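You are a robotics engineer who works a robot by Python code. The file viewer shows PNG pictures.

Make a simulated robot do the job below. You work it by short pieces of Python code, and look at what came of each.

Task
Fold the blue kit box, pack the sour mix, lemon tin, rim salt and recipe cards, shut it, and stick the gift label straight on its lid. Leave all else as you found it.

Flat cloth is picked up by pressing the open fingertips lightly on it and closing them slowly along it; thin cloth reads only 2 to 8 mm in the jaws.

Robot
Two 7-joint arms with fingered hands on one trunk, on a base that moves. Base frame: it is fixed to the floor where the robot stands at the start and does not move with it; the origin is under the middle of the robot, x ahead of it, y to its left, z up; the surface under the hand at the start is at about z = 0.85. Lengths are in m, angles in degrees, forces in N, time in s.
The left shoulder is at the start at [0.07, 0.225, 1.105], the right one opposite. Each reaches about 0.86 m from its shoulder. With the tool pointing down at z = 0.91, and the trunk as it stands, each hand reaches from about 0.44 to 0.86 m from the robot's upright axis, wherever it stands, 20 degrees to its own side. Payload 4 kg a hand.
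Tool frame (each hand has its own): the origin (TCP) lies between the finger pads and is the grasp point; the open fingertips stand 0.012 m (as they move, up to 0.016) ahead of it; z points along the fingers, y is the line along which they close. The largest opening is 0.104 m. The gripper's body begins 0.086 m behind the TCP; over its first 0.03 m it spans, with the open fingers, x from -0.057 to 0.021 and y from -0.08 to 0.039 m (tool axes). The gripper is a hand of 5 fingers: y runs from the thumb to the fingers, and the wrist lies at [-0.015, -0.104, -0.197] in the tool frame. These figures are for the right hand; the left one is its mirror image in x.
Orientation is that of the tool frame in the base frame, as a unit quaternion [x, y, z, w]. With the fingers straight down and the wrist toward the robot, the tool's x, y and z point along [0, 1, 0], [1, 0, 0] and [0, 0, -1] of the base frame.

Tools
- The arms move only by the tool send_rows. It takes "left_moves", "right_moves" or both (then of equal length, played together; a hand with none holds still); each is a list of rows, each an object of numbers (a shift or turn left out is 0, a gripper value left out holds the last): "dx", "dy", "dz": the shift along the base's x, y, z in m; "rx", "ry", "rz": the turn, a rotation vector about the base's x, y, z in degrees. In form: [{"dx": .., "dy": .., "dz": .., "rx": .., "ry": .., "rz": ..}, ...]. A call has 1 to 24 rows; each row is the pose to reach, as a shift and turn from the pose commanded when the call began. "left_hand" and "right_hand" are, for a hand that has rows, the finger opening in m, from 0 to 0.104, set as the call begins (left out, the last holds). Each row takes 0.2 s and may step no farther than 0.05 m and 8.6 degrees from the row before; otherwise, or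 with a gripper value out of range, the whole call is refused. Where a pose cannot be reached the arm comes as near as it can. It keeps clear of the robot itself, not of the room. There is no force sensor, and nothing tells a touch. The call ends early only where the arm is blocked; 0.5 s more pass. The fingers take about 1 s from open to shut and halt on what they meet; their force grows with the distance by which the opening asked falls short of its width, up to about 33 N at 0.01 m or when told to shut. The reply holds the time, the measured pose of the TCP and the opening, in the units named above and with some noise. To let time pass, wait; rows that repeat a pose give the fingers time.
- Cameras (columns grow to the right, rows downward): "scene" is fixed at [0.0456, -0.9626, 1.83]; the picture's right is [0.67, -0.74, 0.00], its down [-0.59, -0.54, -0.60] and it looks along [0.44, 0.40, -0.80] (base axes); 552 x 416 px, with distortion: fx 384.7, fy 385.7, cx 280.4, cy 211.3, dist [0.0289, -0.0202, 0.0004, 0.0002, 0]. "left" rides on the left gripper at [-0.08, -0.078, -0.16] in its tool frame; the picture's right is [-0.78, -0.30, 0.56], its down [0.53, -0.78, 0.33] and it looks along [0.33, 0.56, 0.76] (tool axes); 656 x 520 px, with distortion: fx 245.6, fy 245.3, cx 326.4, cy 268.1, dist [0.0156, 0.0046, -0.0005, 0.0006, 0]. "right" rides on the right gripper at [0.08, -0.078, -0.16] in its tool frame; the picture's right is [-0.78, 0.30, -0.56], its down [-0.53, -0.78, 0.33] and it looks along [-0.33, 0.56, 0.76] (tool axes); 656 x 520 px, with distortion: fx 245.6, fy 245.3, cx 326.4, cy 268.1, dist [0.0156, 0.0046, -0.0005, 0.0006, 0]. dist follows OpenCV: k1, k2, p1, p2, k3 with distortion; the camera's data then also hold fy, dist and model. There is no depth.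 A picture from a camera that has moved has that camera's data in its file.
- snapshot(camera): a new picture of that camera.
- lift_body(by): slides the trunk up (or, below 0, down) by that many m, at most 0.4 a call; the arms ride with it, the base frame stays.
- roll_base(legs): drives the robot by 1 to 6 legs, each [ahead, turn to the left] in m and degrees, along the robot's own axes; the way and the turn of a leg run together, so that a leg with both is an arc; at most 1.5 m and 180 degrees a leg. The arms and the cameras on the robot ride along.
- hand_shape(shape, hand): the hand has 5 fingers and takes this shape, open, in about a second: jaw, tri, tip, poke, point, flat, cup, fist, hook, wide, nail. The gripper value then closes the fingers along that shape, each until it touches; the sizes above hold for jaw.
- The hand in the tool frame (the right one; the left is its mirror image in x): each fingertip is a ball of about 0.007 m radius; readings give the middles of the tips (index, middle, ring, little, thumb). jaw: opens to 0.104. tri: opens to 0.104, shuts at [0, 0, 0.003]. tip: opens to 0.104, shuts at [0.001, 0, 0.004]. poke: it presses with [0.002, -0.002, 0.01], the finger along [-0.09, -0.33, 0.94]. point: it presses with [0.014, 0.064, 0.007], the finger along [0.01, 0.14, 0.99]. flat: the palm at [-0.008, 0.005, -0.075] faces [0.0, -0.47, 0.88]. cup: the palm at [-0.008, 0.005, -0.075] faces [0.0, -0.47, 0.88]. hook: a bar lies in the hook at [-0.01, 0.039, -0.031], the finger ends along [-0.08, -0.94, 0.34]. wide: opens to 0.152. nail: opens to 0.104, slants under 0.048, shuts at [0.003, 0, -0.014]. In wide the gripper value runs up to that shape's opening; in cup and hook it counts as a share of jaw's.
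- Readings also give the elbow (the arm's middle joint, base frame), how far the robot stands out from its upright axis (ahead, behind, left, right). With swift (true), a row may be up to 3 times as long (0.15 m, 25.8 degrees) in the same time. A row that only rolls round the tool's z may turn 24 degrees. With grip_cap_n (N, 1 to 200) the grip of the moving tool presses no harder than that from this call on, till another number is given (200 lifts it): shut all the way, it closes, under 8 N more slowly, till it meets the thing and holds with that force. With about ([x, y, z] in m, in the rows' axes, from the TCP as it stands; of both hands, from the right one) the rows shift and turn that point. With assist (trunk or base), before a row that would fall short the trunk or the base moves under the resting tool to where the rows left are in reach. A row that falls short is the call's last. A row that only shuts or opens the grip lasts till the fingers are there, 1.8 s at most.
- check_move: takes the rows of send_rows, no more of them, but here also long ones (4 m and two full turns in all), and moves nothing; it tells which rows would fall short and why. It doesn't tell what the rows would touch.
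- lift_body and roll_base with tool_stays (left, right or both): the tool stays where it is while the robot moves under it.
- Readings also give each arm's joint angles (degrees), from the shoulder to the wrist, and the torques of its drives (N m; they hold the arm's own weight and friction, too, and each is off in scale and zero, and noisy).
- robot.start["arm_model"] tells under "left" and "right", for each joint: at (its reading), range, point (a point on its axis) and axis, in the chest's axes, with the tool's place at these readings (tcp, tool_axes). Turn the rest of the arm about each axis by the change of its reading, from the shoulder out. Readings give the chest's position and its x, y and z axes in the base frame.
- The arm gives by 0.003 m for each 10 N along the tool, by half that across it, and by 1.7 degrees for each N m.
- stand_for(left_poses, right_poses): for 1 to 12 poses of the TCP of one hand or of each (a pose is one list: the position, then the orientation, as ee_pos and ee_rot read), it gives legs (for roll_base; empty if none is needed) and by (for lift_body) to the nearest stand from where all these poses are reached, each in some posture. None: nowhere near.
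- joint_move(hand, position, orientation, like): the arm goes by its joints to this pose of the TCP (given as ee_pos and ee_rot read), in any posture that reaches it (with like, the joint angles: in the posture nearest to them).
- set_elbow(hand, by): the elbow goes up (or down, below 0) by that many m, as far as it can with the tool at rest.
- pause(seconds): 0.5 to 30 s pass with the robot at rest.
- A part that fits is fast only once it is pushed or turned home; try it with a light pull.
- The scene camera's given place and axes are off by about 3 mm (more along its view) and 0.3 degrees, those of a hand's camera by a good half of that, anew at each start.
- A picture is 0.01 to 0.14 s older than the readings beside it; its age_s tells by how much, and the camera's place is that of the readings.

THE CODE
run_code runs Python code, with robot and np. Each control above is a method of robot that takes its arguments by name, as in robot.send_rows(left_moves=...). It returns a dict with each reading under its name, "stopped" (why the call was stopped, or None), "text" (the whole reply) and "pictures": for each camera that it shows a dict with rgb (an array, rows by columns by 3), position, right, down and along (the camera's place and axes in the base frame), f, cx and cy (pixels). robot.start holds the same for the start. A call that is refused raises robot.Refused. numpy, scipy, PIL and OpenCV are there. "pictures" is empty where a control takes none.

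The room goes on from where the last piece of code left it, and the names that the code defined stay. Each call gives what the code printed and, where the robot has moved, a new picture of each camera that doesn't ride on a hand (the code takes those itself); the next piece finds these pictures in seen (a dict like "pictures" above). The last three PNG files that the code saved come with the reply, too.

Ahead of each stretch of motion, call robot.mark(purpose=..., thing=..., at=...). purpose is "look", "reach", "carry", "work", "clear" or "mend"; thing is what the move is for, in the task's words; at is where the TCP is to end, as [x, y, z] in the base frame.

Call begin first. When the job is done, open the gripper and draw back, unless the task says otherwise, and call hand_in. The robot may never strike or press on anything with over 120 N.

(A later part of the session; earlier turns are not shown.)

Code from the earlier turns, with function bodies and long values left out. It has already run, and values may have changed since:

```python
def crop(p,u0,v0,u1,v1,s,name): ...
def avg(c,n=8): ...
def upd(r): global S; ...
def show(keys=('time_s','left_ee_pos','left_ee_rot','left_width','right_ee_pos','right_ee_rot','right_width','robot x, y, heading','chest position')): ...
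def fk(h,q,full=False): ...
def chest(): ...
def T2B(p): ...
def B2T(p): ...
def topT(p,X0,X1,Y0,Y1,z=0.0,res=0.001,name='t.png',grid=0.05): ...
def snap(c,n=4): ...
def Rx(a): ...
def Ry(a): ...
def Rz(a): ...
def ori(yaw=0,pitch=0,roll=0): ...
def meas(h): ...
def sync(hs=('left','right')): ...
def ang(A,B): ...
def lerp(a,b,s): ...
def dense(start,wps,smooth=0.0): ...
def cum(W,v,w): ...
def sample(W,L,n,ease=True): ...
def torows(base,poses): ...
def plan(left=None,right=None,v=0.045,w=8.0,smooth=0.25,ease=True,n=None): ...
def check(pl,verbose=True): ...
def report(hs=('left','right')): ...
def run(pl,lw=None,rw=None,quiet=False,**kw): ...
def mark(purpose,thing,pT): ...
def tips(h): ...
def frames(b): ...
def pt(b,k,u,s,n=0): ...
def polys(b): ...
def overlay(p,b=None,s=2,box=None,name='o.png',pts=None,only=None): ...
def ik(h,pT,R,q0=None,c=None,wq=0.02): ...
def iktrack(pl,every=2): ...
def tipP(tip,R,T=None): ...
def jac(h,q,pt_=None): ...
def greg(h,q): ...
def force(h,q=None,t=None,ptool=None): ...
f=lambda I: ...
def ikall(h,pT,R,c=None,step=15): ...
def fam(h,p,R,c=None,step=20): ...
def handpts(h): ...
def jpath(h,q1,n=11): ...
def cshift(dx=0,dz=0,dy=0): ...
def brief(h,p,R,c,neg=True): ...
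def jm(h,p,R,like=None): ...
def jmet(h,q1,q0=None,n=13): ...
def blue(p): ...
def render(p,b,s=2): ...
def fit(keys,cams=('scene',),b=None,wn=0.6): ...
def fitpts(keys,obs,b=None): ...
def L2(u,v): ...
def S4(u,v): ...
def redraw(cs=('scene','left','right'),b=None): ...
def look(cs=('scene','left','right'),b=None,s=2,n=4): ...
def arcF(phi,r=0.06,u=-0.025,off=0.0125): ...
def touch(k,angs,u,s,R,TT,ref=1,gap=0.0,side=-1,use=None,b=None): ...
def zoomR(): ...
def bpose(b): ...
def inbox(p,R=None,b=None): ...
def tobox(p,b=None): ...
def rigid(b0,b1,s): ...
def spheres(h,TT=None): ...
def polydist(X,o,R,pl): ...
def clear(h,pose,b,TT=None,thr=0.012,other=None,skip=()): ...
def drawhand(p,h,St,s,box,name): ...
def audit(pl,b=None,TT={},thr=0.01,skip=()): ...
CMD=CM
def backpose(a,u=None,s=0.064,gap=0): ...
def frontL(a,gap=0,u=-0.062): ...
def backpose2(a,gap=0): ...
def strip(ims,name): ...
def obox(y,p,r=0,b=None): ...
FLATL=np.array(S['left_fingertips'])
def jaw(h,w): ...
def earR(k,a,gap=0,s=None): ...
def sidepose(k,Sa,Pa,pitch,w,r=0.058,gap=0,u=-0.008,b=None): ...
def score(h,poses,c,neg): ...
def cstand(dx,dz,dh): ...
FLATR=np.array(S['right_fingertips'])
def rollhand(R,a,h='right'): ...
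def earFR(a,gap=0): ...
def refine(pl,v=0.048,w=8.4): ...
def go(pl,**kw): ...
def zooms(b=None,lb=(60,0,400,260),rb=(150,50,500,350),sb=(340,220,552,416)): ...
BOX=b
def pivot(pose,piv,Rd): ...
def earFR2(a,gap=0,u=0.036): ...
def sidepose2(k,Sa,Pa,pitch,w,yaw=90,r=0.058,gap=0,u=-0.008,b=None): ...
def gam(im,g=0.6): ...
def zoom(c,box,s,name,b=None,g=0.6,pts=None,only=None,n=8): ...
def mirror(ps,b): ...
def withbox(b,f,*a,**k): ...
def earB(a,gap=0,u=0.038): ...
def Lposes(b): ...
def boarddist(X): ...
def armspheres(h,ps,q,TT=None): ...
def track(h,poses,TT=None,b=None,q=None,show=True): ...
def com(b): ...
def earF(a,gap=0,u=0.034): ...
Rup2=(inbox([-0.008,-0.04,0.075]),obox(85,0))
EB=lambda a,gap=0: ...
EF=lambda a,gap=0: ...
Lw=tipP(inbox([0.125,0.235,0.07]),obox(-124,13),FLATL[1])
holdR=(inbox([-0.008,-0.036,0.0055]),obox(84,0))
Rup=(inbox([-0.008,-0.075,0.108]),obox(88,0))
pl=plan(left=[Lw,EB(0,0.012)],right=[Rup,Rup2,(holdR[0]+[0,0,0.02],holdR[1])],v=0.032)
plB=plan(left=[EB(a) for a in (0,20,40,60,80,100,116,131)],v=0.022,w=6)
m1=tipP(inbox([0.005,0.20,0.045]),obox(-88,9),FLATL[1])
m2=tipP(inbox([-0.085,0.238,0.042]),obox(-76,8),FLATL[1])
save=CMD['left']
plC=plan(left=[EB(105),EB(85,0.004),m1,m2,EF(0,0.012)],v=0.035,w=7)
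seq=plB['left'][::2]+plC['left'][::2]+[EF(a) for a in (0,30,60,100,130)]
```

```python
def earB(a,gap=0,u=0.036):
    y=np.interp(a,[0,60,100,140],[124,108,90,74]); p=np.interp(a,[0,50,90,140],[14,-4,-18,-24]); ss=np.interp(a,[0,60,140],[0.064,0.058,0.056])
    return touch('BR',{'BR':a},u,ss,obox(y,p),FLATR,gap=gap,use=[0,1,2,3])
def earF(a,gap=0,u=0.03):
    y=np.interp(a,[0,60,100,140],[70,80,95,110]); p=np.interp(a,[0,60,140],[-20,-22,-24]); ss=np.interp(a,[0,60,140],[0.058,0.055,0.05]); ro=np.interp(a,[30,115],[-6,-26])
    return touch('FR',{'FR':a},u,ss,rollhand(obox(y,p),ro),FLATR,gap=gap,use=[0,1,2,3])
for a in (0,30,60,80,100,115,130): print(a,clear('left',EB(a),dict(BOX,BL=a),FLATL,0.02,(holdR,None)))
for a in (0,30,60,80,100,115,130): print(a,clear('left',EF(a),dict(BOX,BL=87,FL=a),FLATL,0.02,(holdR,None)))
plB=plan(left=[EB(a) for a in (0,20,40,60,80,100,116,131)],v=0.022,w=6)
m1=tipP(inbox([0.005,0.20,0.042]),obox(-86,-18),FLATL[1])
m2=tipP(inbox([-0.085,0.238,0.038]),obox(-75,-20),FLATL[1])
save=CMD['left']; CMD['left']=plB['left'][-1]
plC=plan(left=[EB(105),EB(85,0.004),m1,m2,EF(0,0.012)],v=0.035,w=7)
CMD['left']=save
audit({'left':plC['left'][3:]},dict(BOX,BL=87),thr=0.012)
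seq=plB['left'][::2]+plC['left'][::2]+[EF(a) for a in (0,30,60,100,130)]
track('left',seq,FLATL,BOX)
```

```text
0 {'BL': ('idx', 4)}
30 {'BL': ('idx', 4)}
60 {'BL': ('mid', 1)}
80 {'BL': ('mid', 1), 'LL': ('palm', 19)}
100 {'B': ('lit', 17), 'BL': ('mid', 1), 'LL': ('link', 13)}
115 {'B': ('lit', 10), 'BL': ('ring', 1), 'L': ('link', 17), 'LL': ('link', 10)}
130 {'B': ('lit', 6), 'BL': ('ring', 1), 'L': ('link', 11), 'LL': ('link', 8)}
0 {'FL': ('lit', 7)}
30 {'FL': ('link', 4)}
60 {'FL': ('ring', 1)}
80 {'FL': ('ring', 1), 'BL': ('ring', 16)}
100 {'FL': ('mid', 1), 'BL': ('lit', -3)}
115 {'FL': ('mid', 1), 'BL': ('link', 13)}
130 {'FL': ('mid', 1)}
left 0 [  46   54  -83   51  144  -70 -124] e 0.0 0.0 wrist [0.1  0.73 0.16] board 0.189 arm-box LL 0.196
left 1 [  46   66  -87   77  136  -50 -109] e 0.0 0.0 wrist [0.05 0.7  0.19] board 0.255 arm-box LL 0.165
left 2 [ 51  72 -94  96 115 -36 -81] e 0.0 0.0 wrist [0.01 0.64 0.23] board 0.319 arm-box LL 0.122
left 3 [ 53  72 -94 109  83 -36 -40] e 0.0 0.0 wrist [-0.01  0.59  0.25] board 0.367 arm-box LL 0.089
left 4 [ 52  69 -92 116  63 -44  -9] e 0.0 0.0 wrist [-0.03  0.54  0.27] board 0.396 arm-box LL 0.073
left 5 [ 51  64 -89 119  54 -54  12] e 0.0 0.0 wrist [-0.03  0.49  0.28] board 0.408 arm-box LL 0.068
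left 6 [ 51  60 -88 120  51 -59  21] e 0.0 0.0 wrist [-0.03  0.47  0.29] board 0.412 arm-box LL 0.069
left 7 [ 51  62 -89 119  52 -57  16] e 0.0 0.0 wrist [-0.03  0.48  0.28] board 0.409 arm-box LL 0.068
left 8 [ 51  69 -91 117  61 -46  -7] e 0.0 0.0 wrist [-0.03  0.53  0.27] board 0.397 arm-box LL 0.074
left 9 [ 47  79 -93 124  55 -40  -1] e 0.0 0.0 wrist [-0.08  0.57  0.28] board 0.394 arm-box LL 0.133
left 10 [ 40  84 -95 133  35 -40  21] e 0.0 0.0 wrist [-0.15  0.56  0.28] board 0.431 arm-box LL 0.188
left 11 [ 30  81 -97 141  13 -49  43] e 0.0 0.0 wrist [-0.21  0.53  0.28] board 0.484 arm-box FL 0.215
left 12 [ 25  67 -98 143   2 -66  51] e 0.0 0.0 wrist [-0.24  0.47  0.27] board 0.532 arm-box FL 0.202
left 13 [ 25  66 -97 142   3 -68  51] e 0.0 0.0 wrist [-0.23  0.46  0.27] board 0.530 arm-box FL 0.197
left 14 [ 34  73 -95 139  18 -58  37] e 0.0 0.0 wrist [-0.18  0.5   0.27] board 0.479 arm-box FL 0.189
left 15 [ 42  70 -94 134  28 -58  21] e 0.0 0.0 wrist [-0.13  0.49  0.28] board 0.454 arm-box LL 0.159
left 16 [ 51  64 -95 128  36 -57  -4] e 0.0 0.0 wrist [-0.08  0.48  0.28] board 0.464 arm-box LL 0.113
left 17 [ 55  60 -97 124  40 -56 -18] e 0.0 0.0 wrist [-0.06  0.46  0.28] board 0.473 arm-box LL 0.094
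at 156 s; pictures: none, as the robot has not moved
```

```python
def earB(a,gap=0,u=0.036):
    y=np.interp(a,[0,60,100,140],[124,108,90,75]); p=np.interp(a,[0,50,90,140],[14,-2,-13,-15]); ss=np.interp(a,[0,60,140],[0.064,0.058,0.056])
    return touch('BR',{'BR':a},u,ss,obox(y,p),FLATR,gap=gap,use=[0,1,2,3])
def earF(a,gap=0,u=0.032):
    y=np.interp(a,[0,60,100,140],[68,79,95,110]); p=np.interp(a,[0,60,140],[0,-11,-16]); ss=np.interp(a,[0,60,140],[0.058,0.053,0.048]); ro=np.interp(a,[30,100],[-8,-34])
    return touch('FR',{'FR':a},u,ss,rollhand(obox(y,p),ro),FLATR,gap=gap,use=[0,1,2,3])
for a in (100,130): print(a,clear('left',EB(a),dict(BOX,BL=a),FLATL,0.02,(holdR,None)))
for a in (0,30,60,80,90,100,115,130): print(a,clear('left',EF(a),dict(BOX,BL=87,FL=a),FLATL,0.02,(holdR,None)))
plB=plan(left=[EB(a) for a in (0,20,40,60,80,100,116,131)],v=0.022,w=6)
m1=tipP(inbox([0.005,0.20,0.042]),obox(-86,-13),FLATL[1])
m2=tipP(inbox([-0.085,0.238,0.038]),obox(-75,-6),FLATL[1])
save=CMD['left']; CMD['left']=plB['left'][-1]
plC=plan(left=[EB(105),EB(85,0.004),m1,m2,EF(0,0.012)],v=0.035,w=7)
CMD['left']=save
audit({'left':plC['left'][3:]},dict(BOX,BL=87),thr=0.012)
seq=plB['left'][::2]+plC['left'][::2]+[EF(a) for a in (0,30,60,100,130)]
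track('left',seq,FLATL,BOX); print(check({'left':seq},False)['text'][:100])
```

```text
100 {'B': ('lit', 19), 'BL': ('mid', 1), 'LL': ('link', 17)}
130 {'B': ('lit', 6), 'BL': ('ring', 1), 'L': ('link', 15), 'LL': ('link', 11)}
0 {'FL': ('ring', 13)}
30 {'FL': ('ring', 1)}
60 {'FL': ('ring', 1)}
80 {'FL': ('ring', 1), 'BL': ('ring', 19)}
90 {'FL': ('ring', 1), 'BL': ('lit', 11)}
100 {'FL': ('mid', 0), 'BL': ('lit', 6)}
115 {'FL': ('mid', 1), 'BL': ('lit', 14)}
130 {'FL': ('mid', 1)}
left 0 [  46   54  -83   51  144  -70 -124] e 0.0 0.0 wrist [0.1  0.73 0.16] board 0.189 arm-box LL 0.196
left 1 [  46   66  -87   77  137  -50 -110] e 0.0 0.0 wrist [0.05 0.7  0.19] board 0.256 arm-box LL 0.166
left 2 [ 51  72 -94  96 117 -35 -82] e 0.0 0.0 wrist [0.01 0.64 0.22] board 0.321 arm-box LL 0.123
left 3 [ 51  73 -94 109  83 -32 -39] e 0.0 0.0 wrist [-0.02  0.59  0.25] board 0.370 arm-box LL 0.093
left 4 [ 47  70 -89 117  59 -39  -4] e 0.0 0.0 wrist [-0.04  0.54  0.26] board 0.398 arm-box LL 0.080
left 5 [ 44  65 -86 119  47 -46  16] e 0.0 0.0 wrist [-0.05  0.5   0.26] board 0.408 arm-box LL 0.075
left 6 [ 45  66 -86 119  48 -45  14] e 0.0 0.0 wrist [-0.05  0.51  0.26] board 0.407 arm-box LL 0.075
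left 7 [ 46  72 -89 115  65 -37 -15] e 0.0 0.0 wrist [-0.04  0.56  0.26] board 0.390 arm-box LL 0.087
left 8 [ 40  81 -90 123  53 -31  -2] e 0.0 0.0 wrist [-0.1   0.59  0.26] board 0.395 arm-box LL 0.151
left 9 [ 29  86 -92 130  18 -24  32] e 0.0 0.0 wrist [-0.17  0.59  0.25] board 0.432 arm-box LL 0.216
left 10 [ 14  83 -92 133 -26 -33  69] e 0.0 0.0 wrist [-0.25  0.57  0.23] board 0.485 arm-box IL 0.218
left 11 [  6  71 -94 133 -39 -49  73] e 0.0 0.0 wrist [-0.29  0.51  0.21] board 0.530 arm-box FL 0.212
left 12 [  6  70 -93 132 -39 -50  72] e 0.0 0.0 wrist [-0.29  0.51  0.21] board 0.527 arm-box FL 0.205
left 13 [ 20  77 -92 133 -14 -40  55] e 0.0 0.0 wrist [-0.22  0.53  0.23] board 0.476 arm-box FL 0.189
left 14 [ 32  74 -93 133   5 -45  29] e 0.0 0.0 wrist [-0.17  0.52  0.25] board 0.457 arm-box FL 0.176
left 15 [ 46  70 -98 127  17 -41  -4] e 0.0 0.0 wrist [-0.11  0.51  0.26] board 0.466 arm-box LL 0.133
left 16 [  55   65 -102  123   31  -40  -20] e 0.0 0.0 wrist [-0.08  0.49  0.26] board 0.459 arm-box LL 0.098
every row is in reach
left fingertips at the last pose, as now bent (base frame): [[0.358, -0.749, 0
at 156 s; pictures: scene
```

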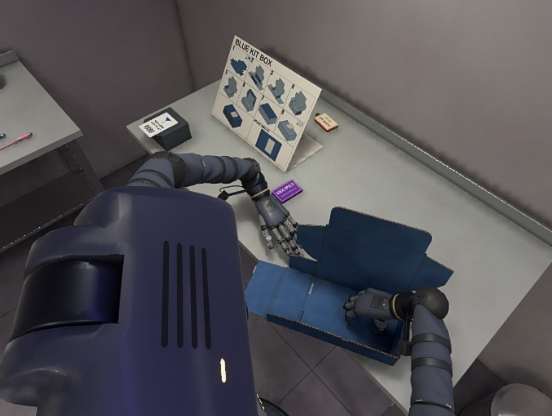

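```python
mark('work','back-left ear of the blue kit box',plB['left'][-1][0])
go(plB); BOX['BL']=131
print(force('right'),force('left'))
look(b=BOX)
```

```text
left T [-0.0279  0.448   0.0499] err mm [-1.  -0.4  2.2] ang 0.3 w 0.0 q [51.0, 64.9, -93.7, 120.4, 44.1, -45.5, 23.5] tq [9.28, 4.97, 4.86, 2.17, -0.15, 0.94, -0.04]
[-1.  -2.1 16.6] [-2.8  2.   4.1]
at 159 s; pictures: scene, scene.png, left.png, right.png
```

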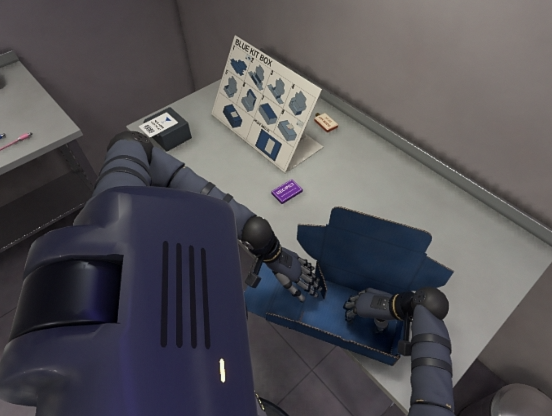

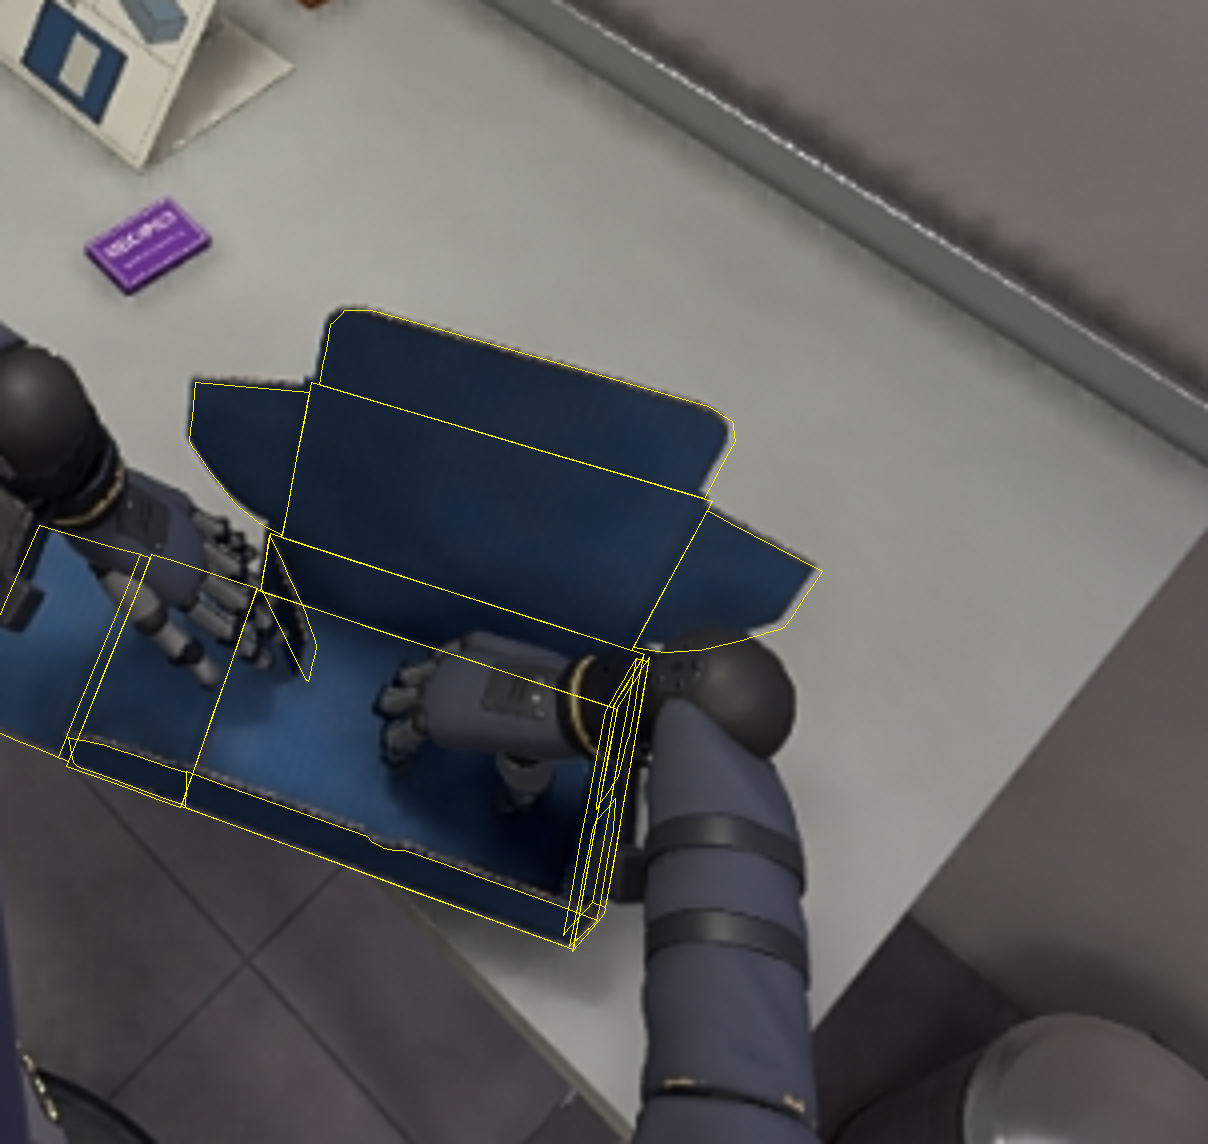

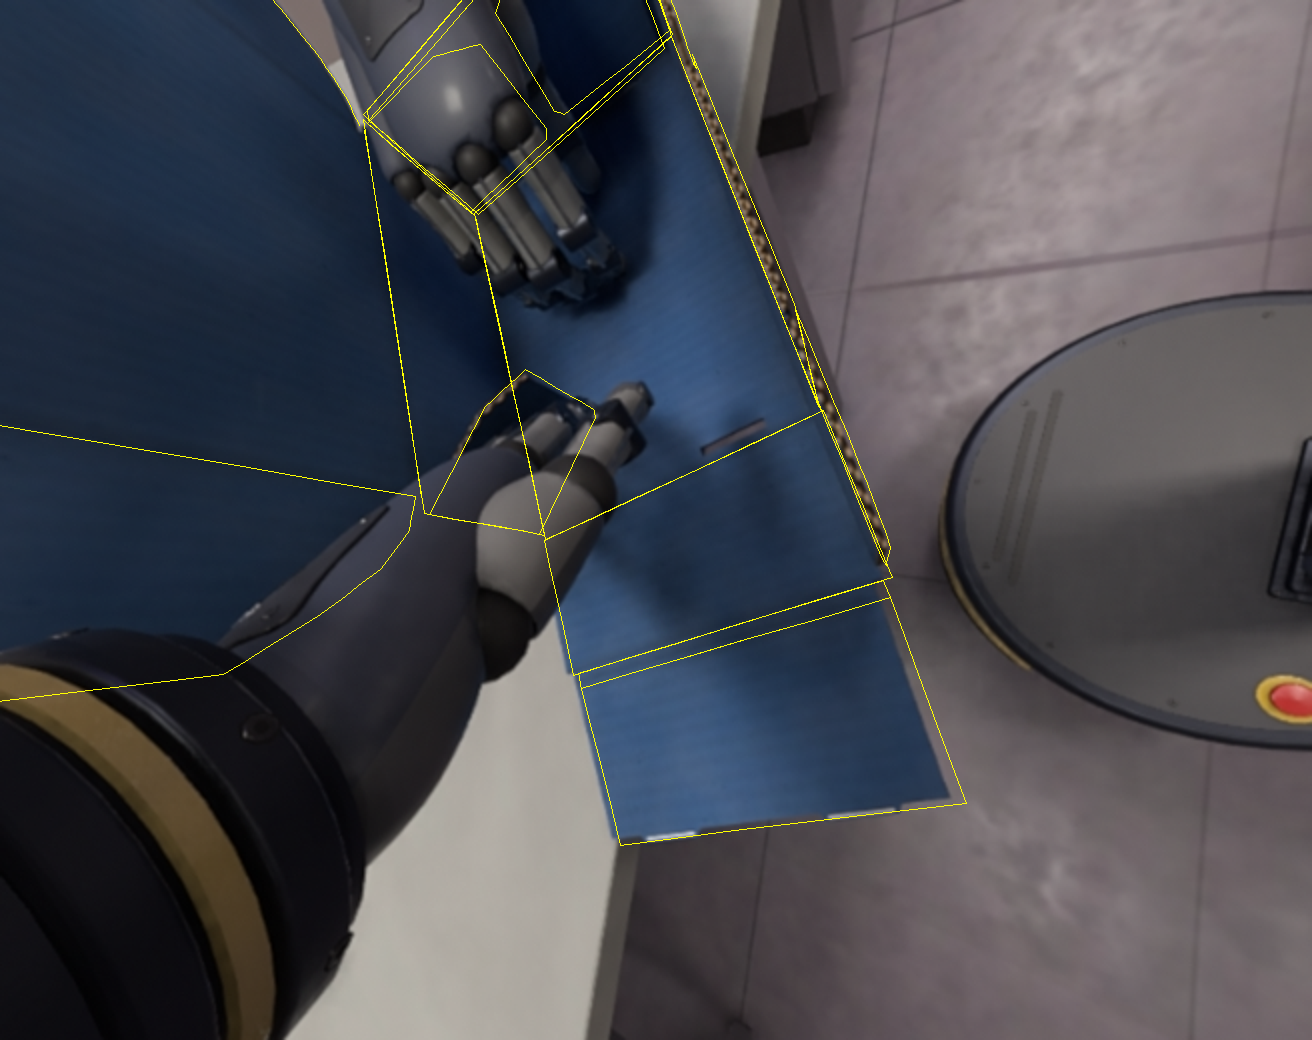

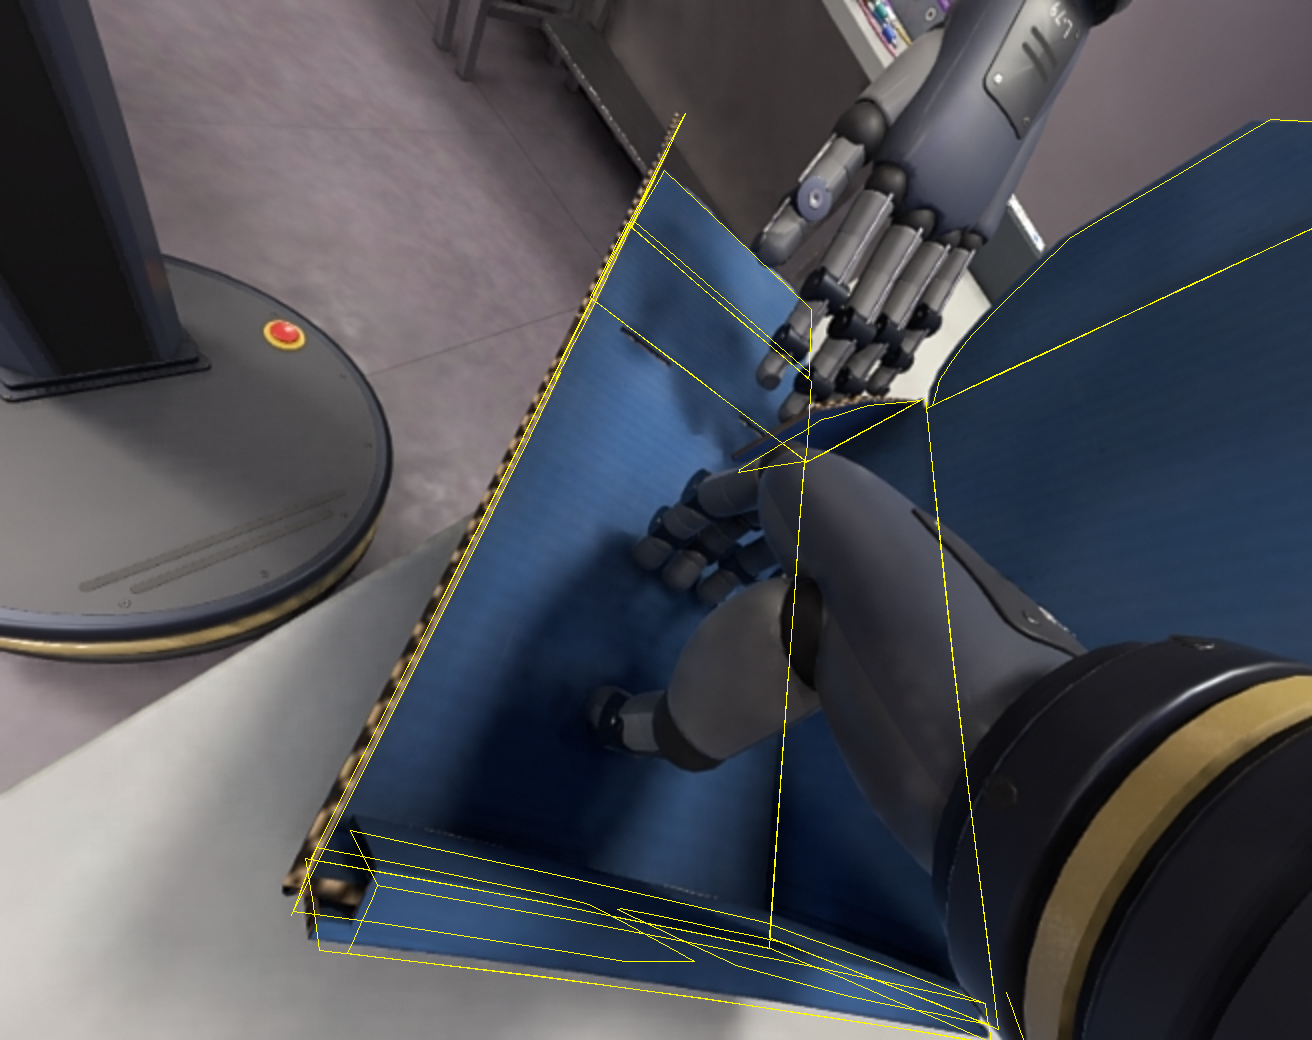

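```python
mark('reach','front-left ear of the blue kit box',plC['left'][-1][0])
go(plC); BOX['BL']=85
look(b=BOX)
```

```text
left T [-0.2221  0.4382  0.0125] err mm [-2.   0.6  2.4] ang 0.4 w 0.0 q [15.5, 68.1, -106.1, 132.8, -42.1, -55.1, 76.8] tq [2.26, 9.08, -0.26, 4.46, -0.43, 0.18, 0.0]
at 162 s; pictures: scene, scene.png, left.png, right.png
```

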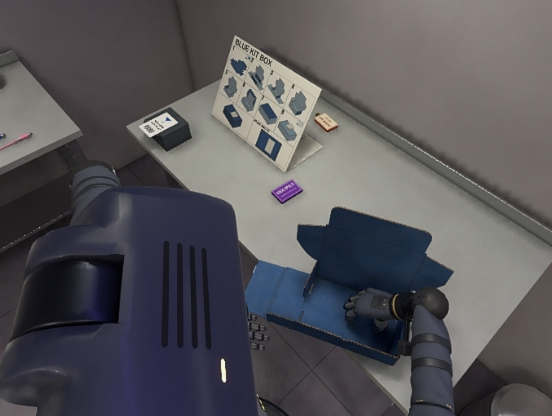

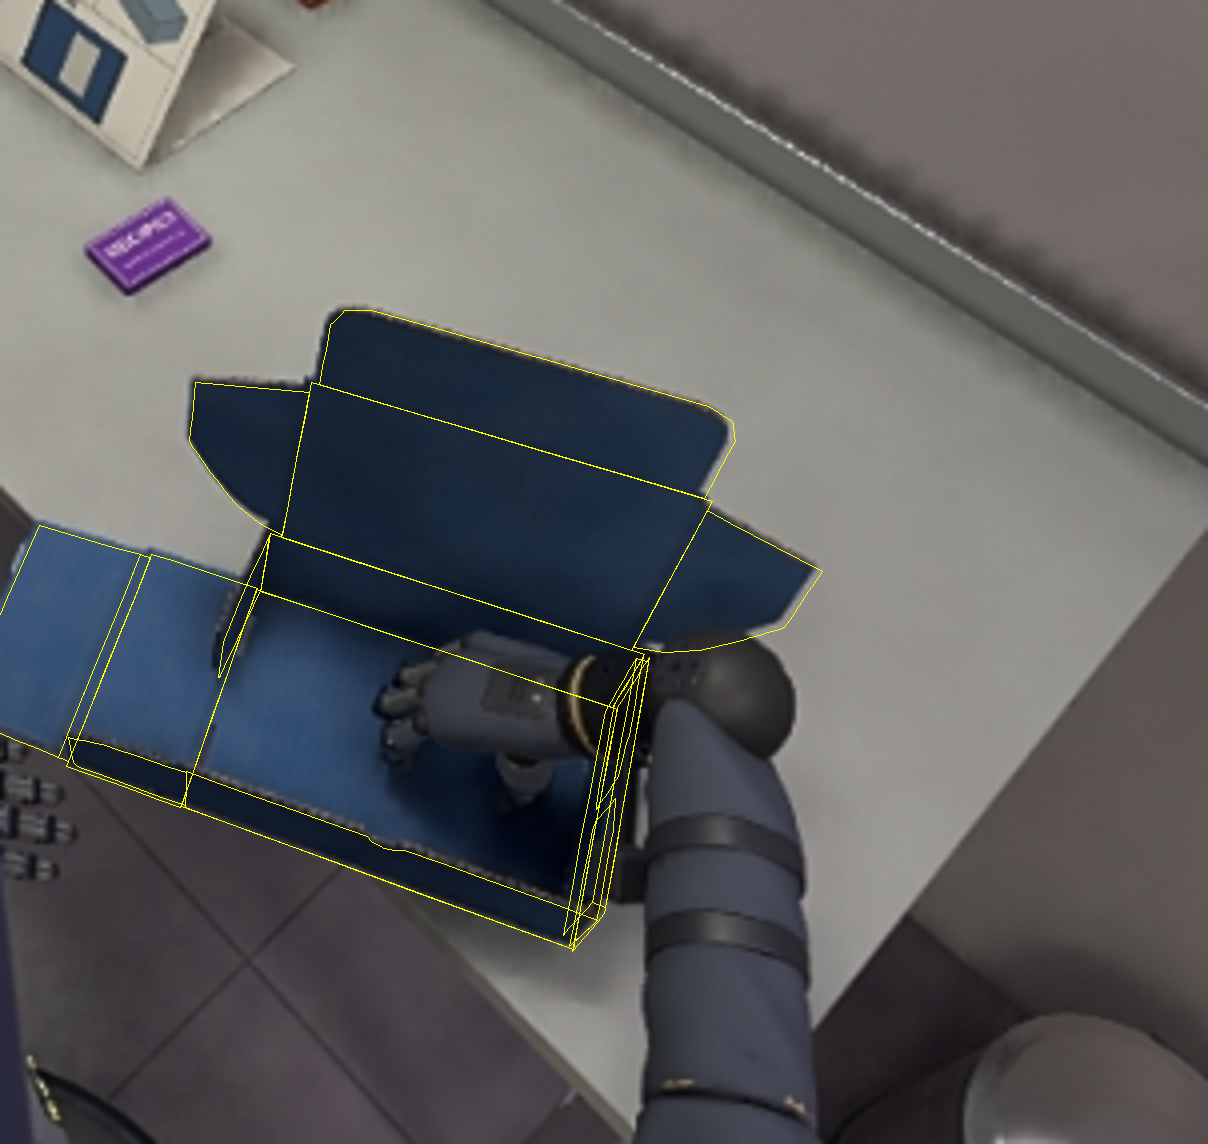

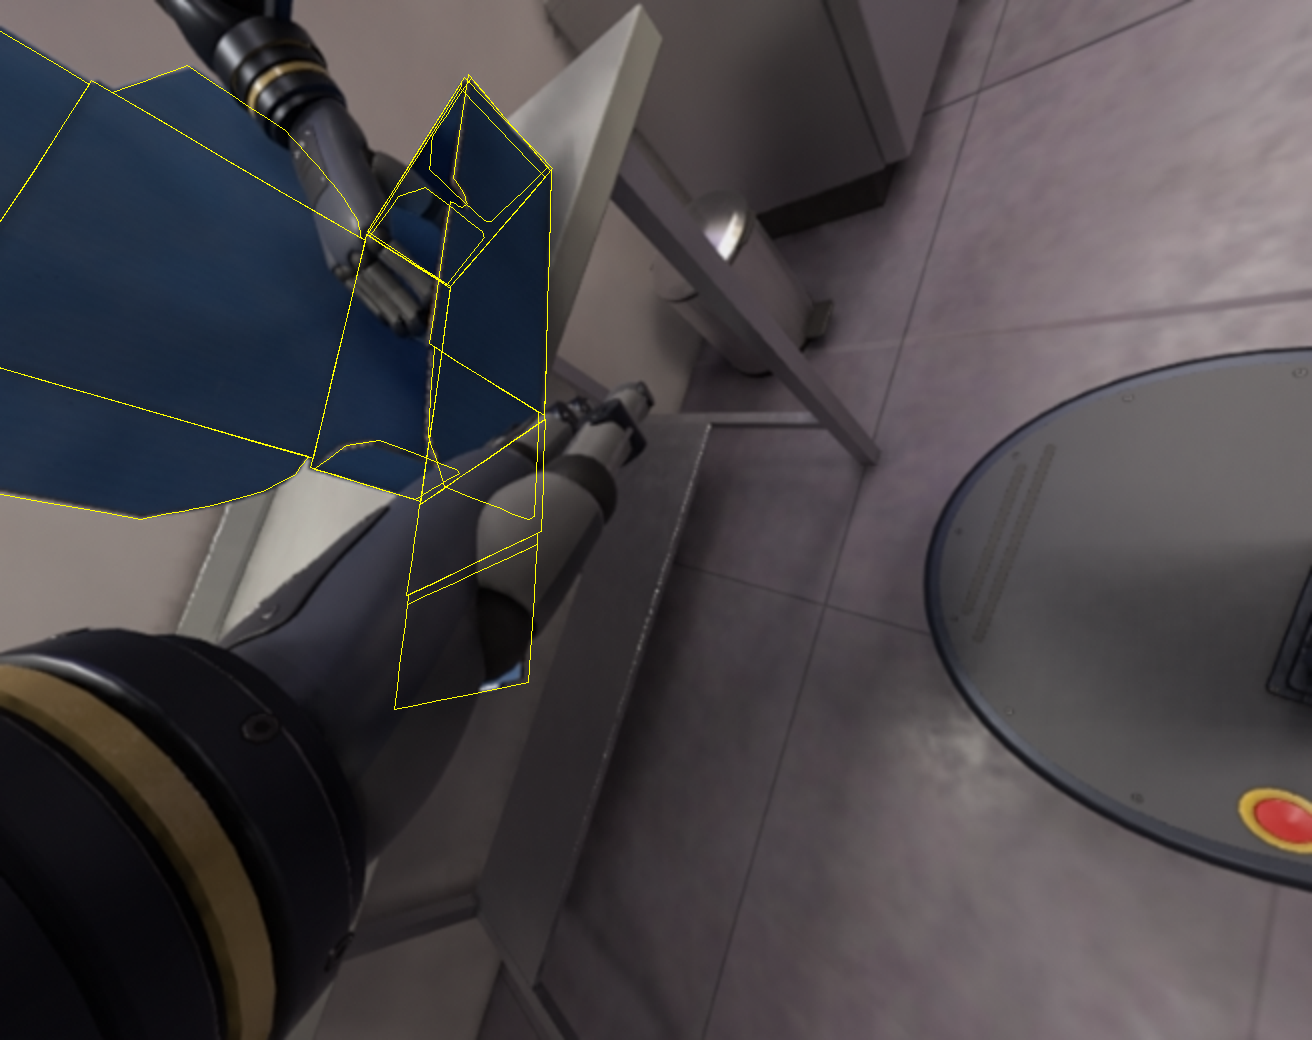

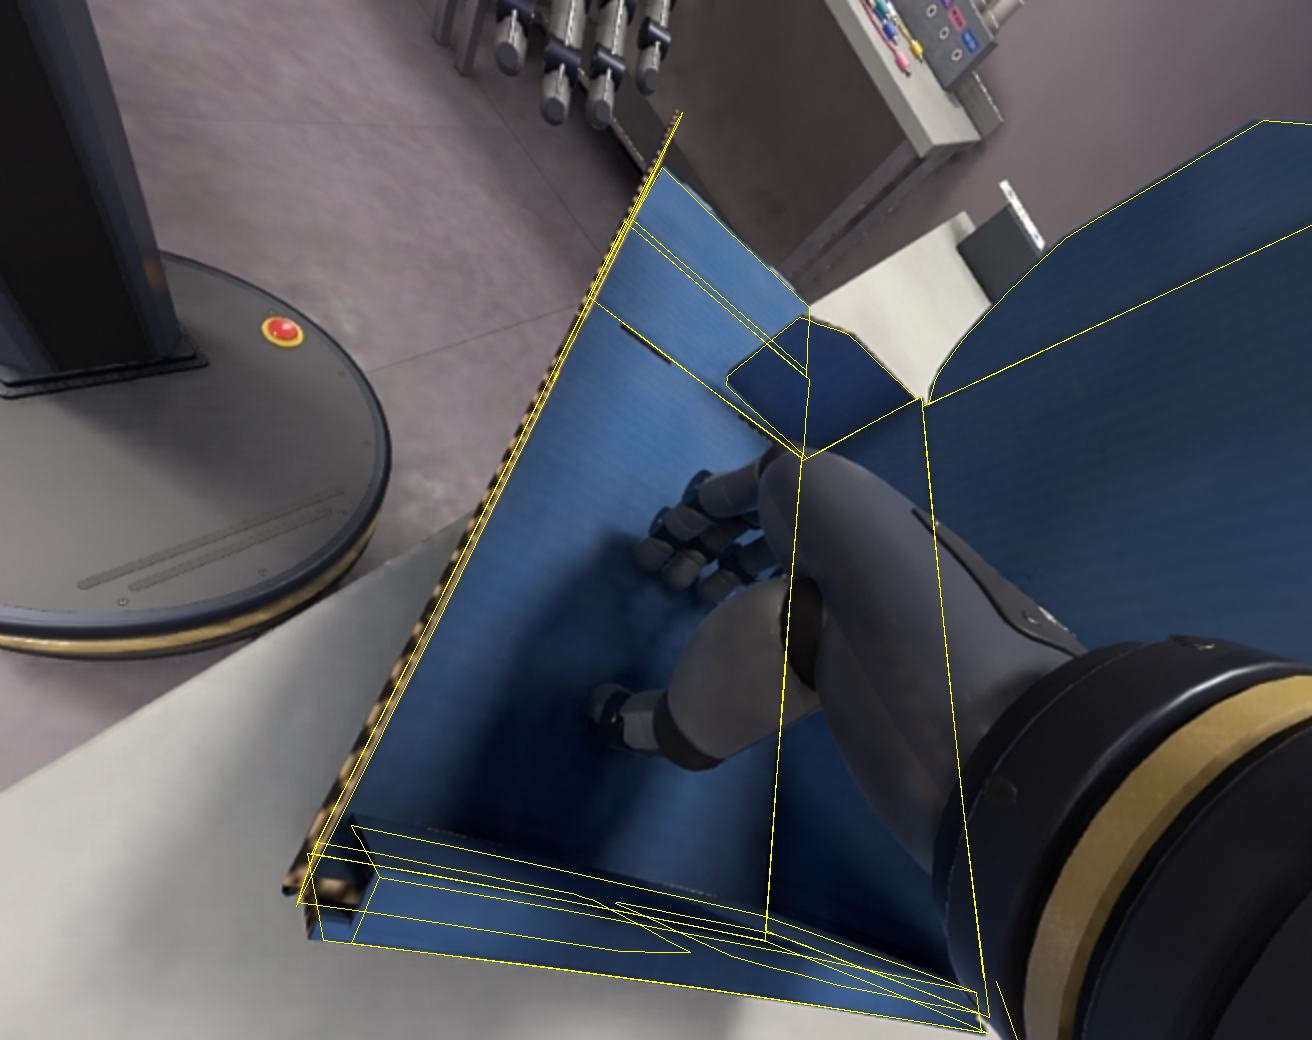

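```python
BOX.update(F=87)
plF=plan(left=[EF(a) for a in (0,20,40,60,80,100,116,132)],v=0.022,w=6)
def SL(Sa,Pa,pi,w,yw=90,u=-0.008,r=0.058): return mirror(sidepose2('R',Sa,Pa,pi,w,yw,r=r,u=u,b=BOX),BOX)
RL=[(0,0,60,66,-0.02),(12,2,58,67,-0.02),(26,4,55,70,-0.018),(42,6,52,76,-0.014),(58,8,48,83,-0.01),(76,10,44,88,-0.008),(88,20,39,90,-0.008),(90,34,35,90,-0.008),(90,45,30,90,-0.008)]
up=[SL(Sa,Pa,pi,0.07,yw,u,r=0.055) for Sa,Pa,pi,yw,u in RL]
for (Sa,Pa,*_),ps in zip(RL,up): print(Sa,Pa,np.round(tobox(ps[0]),3),clear('left',ps,dict(BOX,FL=88,SL=Sa,PL=Pa,IL=Pa),jaw('left',0.07),0.012,(holdR,None)))
dnL=[SL(90,Pa,pi,0.066,r=r) for Pa,pi,r in [(52,21,0.058),(59,13,0.058),(66,6,0.059),(72,2,0.060)]]
for ps,Pa in zip(dnL,(52,59,66,72)): print(Pa,np.round(tobox(ps[0]),3),clear('left',ps,dict(BOX,FL=88,SL=90,PL=Pa,IL=Pa),jaw('left',0.066),0.012,(holdR,None)))
o1=tipP(inbox([-0.025,0.205,0.045]),mirror((CMD['left'][0],rollhand(obox(82,-4),-14)),BOX)[1],FLATL[1])
o2=tipP(inbox([-0.02,0.31,0.04]),obox(-68,22),FLATL[1])
Rb=Rz(BOX['yaw'])
preL=(up[0][0]+Rb@[-0.008,0.04,-0.016],up[0][1])
seq=[EF(a) for a in (0,60,100,132,100)]+[o1,o2,lerp(o2,preL,0.5),preL]+up+dnL[1::2]
track('left',seq,FLATL,BOX); print(check({'left':seq},False)['text'][:300])
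```

```text
0 0 [-0.029  0.285 -0.044] {'IL': ('link', -9)}
12 2 [-0.029  0.285 -0.008] {'IL': ('link', -10)}
26 4 [-0.027  0.277  0.029] {'IL': ('link', -9)}
42 6 [-0.021  0.256  0.067] {'IL': ('link', -6)}
58 8 [-0.014  0.225  0.097] {'IL': ('link', -2)}
76 10 [-0.009  0.181  0.115] {'IL': ('idx', 0)}
88 20 [-0.008  0.134  0.113] {'IL': ('mid', 0)}
90 34 [-0.008  0.111  0.095] {'FL': ('thumb', 11), 'SL': ('thumb', 11), 'IL': ('mid', 0)}
90 45 [-0.008  0.104  0.077] {'FL': ('thumb', 6), 'BL': ('thumb', 9), 'SL': ('thumb', 6), 'IL': ('mid', 0)}
52 [-0.008  0.1    0.069] {'FL': ('thumb', 4), 'BL': ('thumb', 8), 'SL': ('thumb', 4), 'PL': ('link', 11), 'IL': ('mid', 0)}
59 [-0.008  0.104  0.06 ] {'FL': ('thumb', 10), 'BL': ('link', 12), 'SL': ('thumb', 10), 'IL': ('mid', 0)}
66 [-0.008  0.11   0.05 ] {'IL': ('mid', 0), 'hand': ('link', 'link', 29)}
72 [-0.008  0.117  0.042] {'IL': ('mid', 0)}
left 0 [  18   69 -105  133  -40  -52   76] e 0.0 0.0 wrist [-0.29  0.51  0.21] board 0.526 arm-box FL 0.206
left 1 [  44   74 -106  133    3  -44   34] e 0.0 0.0 wrist [-0.17  0.52  0.25] board 0.456 arm-box FL 0.175
left 2 [  58   68 -112  127   14  -39    4] e 0.0 0.0 wrist [-0.11  0.51  0.25] board 0.464 arm-box LL 0.131
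left 3 [  68   62 -118  123   27  -36  -12] e 0.0 0.0 wrist [-0.07  0.49  0.26] board 0.457 arm-box LL 0.096
left 4 [  59   68 -114  127   13  -39    4] e 0.0 0.0 wrist [-0.11  0.51  0.25] board 0.464 arm-box LL 0.131
left 5 [  46   85 -111  127  -10  -22   44] e 0.0 0.0 wrist [-0.18  0.6   0.24] board 0.425 arm-box IL 0.209
left 6 [  15   80 -107  100   70   52  -22] e 0.0 0.0 wrist [-0.29  0.71  0.13] board 0.413 arm-box IL 0.245
left 7 [  10   65 -105   80   65   75  -15] e 0.0 0.0 wrist [-0.3   0.71  0.04] board 0.407 arm-box IL 0.222
left 8 [   6   46 -102   51   64   97   -5] e 0.0 0.0 wrist [-0.28  0.69 -0.05] board 0.403 arm-box IL 0.197
left 9 [  10   49 -101   61   63   91  -10] e 0.0 0.0 wrist [-0.26  0.66 -0.04] board 0.398 arm-box IL 0.161
left 10 [  12   57 -102   75   62   85  -14] e 0.0 0.0 wrist [-0.25  0.66  0.01] board 0.402 arm-box IL 0.158
left 11 [  16   66 -103   88   60   77  -16] e 0.0 0.0 wrist [-0.24  0.67  0.06] board 0.408 arm-box IL 0.158
left 12 [  23   73 -102   98   55   66  -13] e 0.0 0.0 wrist [-0.21  0.66  0.11] board 0.417 arm-box IL 0.161
left 13 [  30   77 -101  105   49   52   -6] e 0.0 0.0 wrist [-0.16  0.65  0.15] board 0.424 arm-box IL 0.163
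left 14 [ 38  77 -99 110  45  39   1] e 0.0 0.0 wrist [-0.12  0.62  0.18] board 0.416 arm-box IL 0.159
left 15 [ 42  72 -97 112  47  26   1] e 0.0 0.0 wrist [-0.09  0.58  0.2 ] board 0.412 arm-box LL 0.127
left 16 [ 40  67 -94 111  52  18  -3] e 0.0 0.0 wrist [-0.07  0.55  0.2 ] board 0.411 arm-box LL 0.101
left 17 [ 39  65 -90 110  54  10  -6] e 0.0 0.0 wrist [-0.06  0.53  0.2 ] board 0.412 arm-box LL 0.088
left 18 [ 37  61 -81 114  45 -17   6] e 0.0 0.0 wrist [-0.04  0.5   0.23] board 0.431 arm-box LL 0.061
left 19 [ 40  58 -83 113  46 -30   7] e 0.0 0.0 wrist [-0.03  0.48  0.24] board 0.438 arm-box LL 0.051
every row is in reach
left fingertips at the last pose, as now bent (base frame): [[0.427, -0.825, 0.922], [0.452, -0.826, 0.918], [0.469, -0.81, 0.921], [0.481, -0.781, 0.933], [0.385, -0.798, 0.943]]
at 162 s; pictures: scene
```

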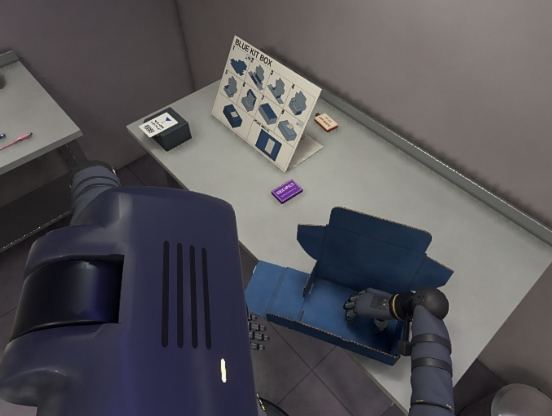

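```python
mark('work','front-left ear of the blue kit box',plF['left'][-1][0])
go(plF); BOX['FL']=132
print(force('right'),force('left'))
look(b=BOX)
```

```text
left T [-0.0068  0.4468  0.052 ] err mm [-0.6  1.8  1.6] ang 0.2 w 0.0 q [65.7, 63.1, -115.2, 123.1, 27.9, -36.4, -13.9] tq [8.54, 3.33, 4.15, 3.17, -0.08, 0.88, 0.15]
[-0.8 -1.8 17.9] [-0.7  2.1  2.6]
at 165 s; pictures: scene, scene.png, left.png, right.png
```

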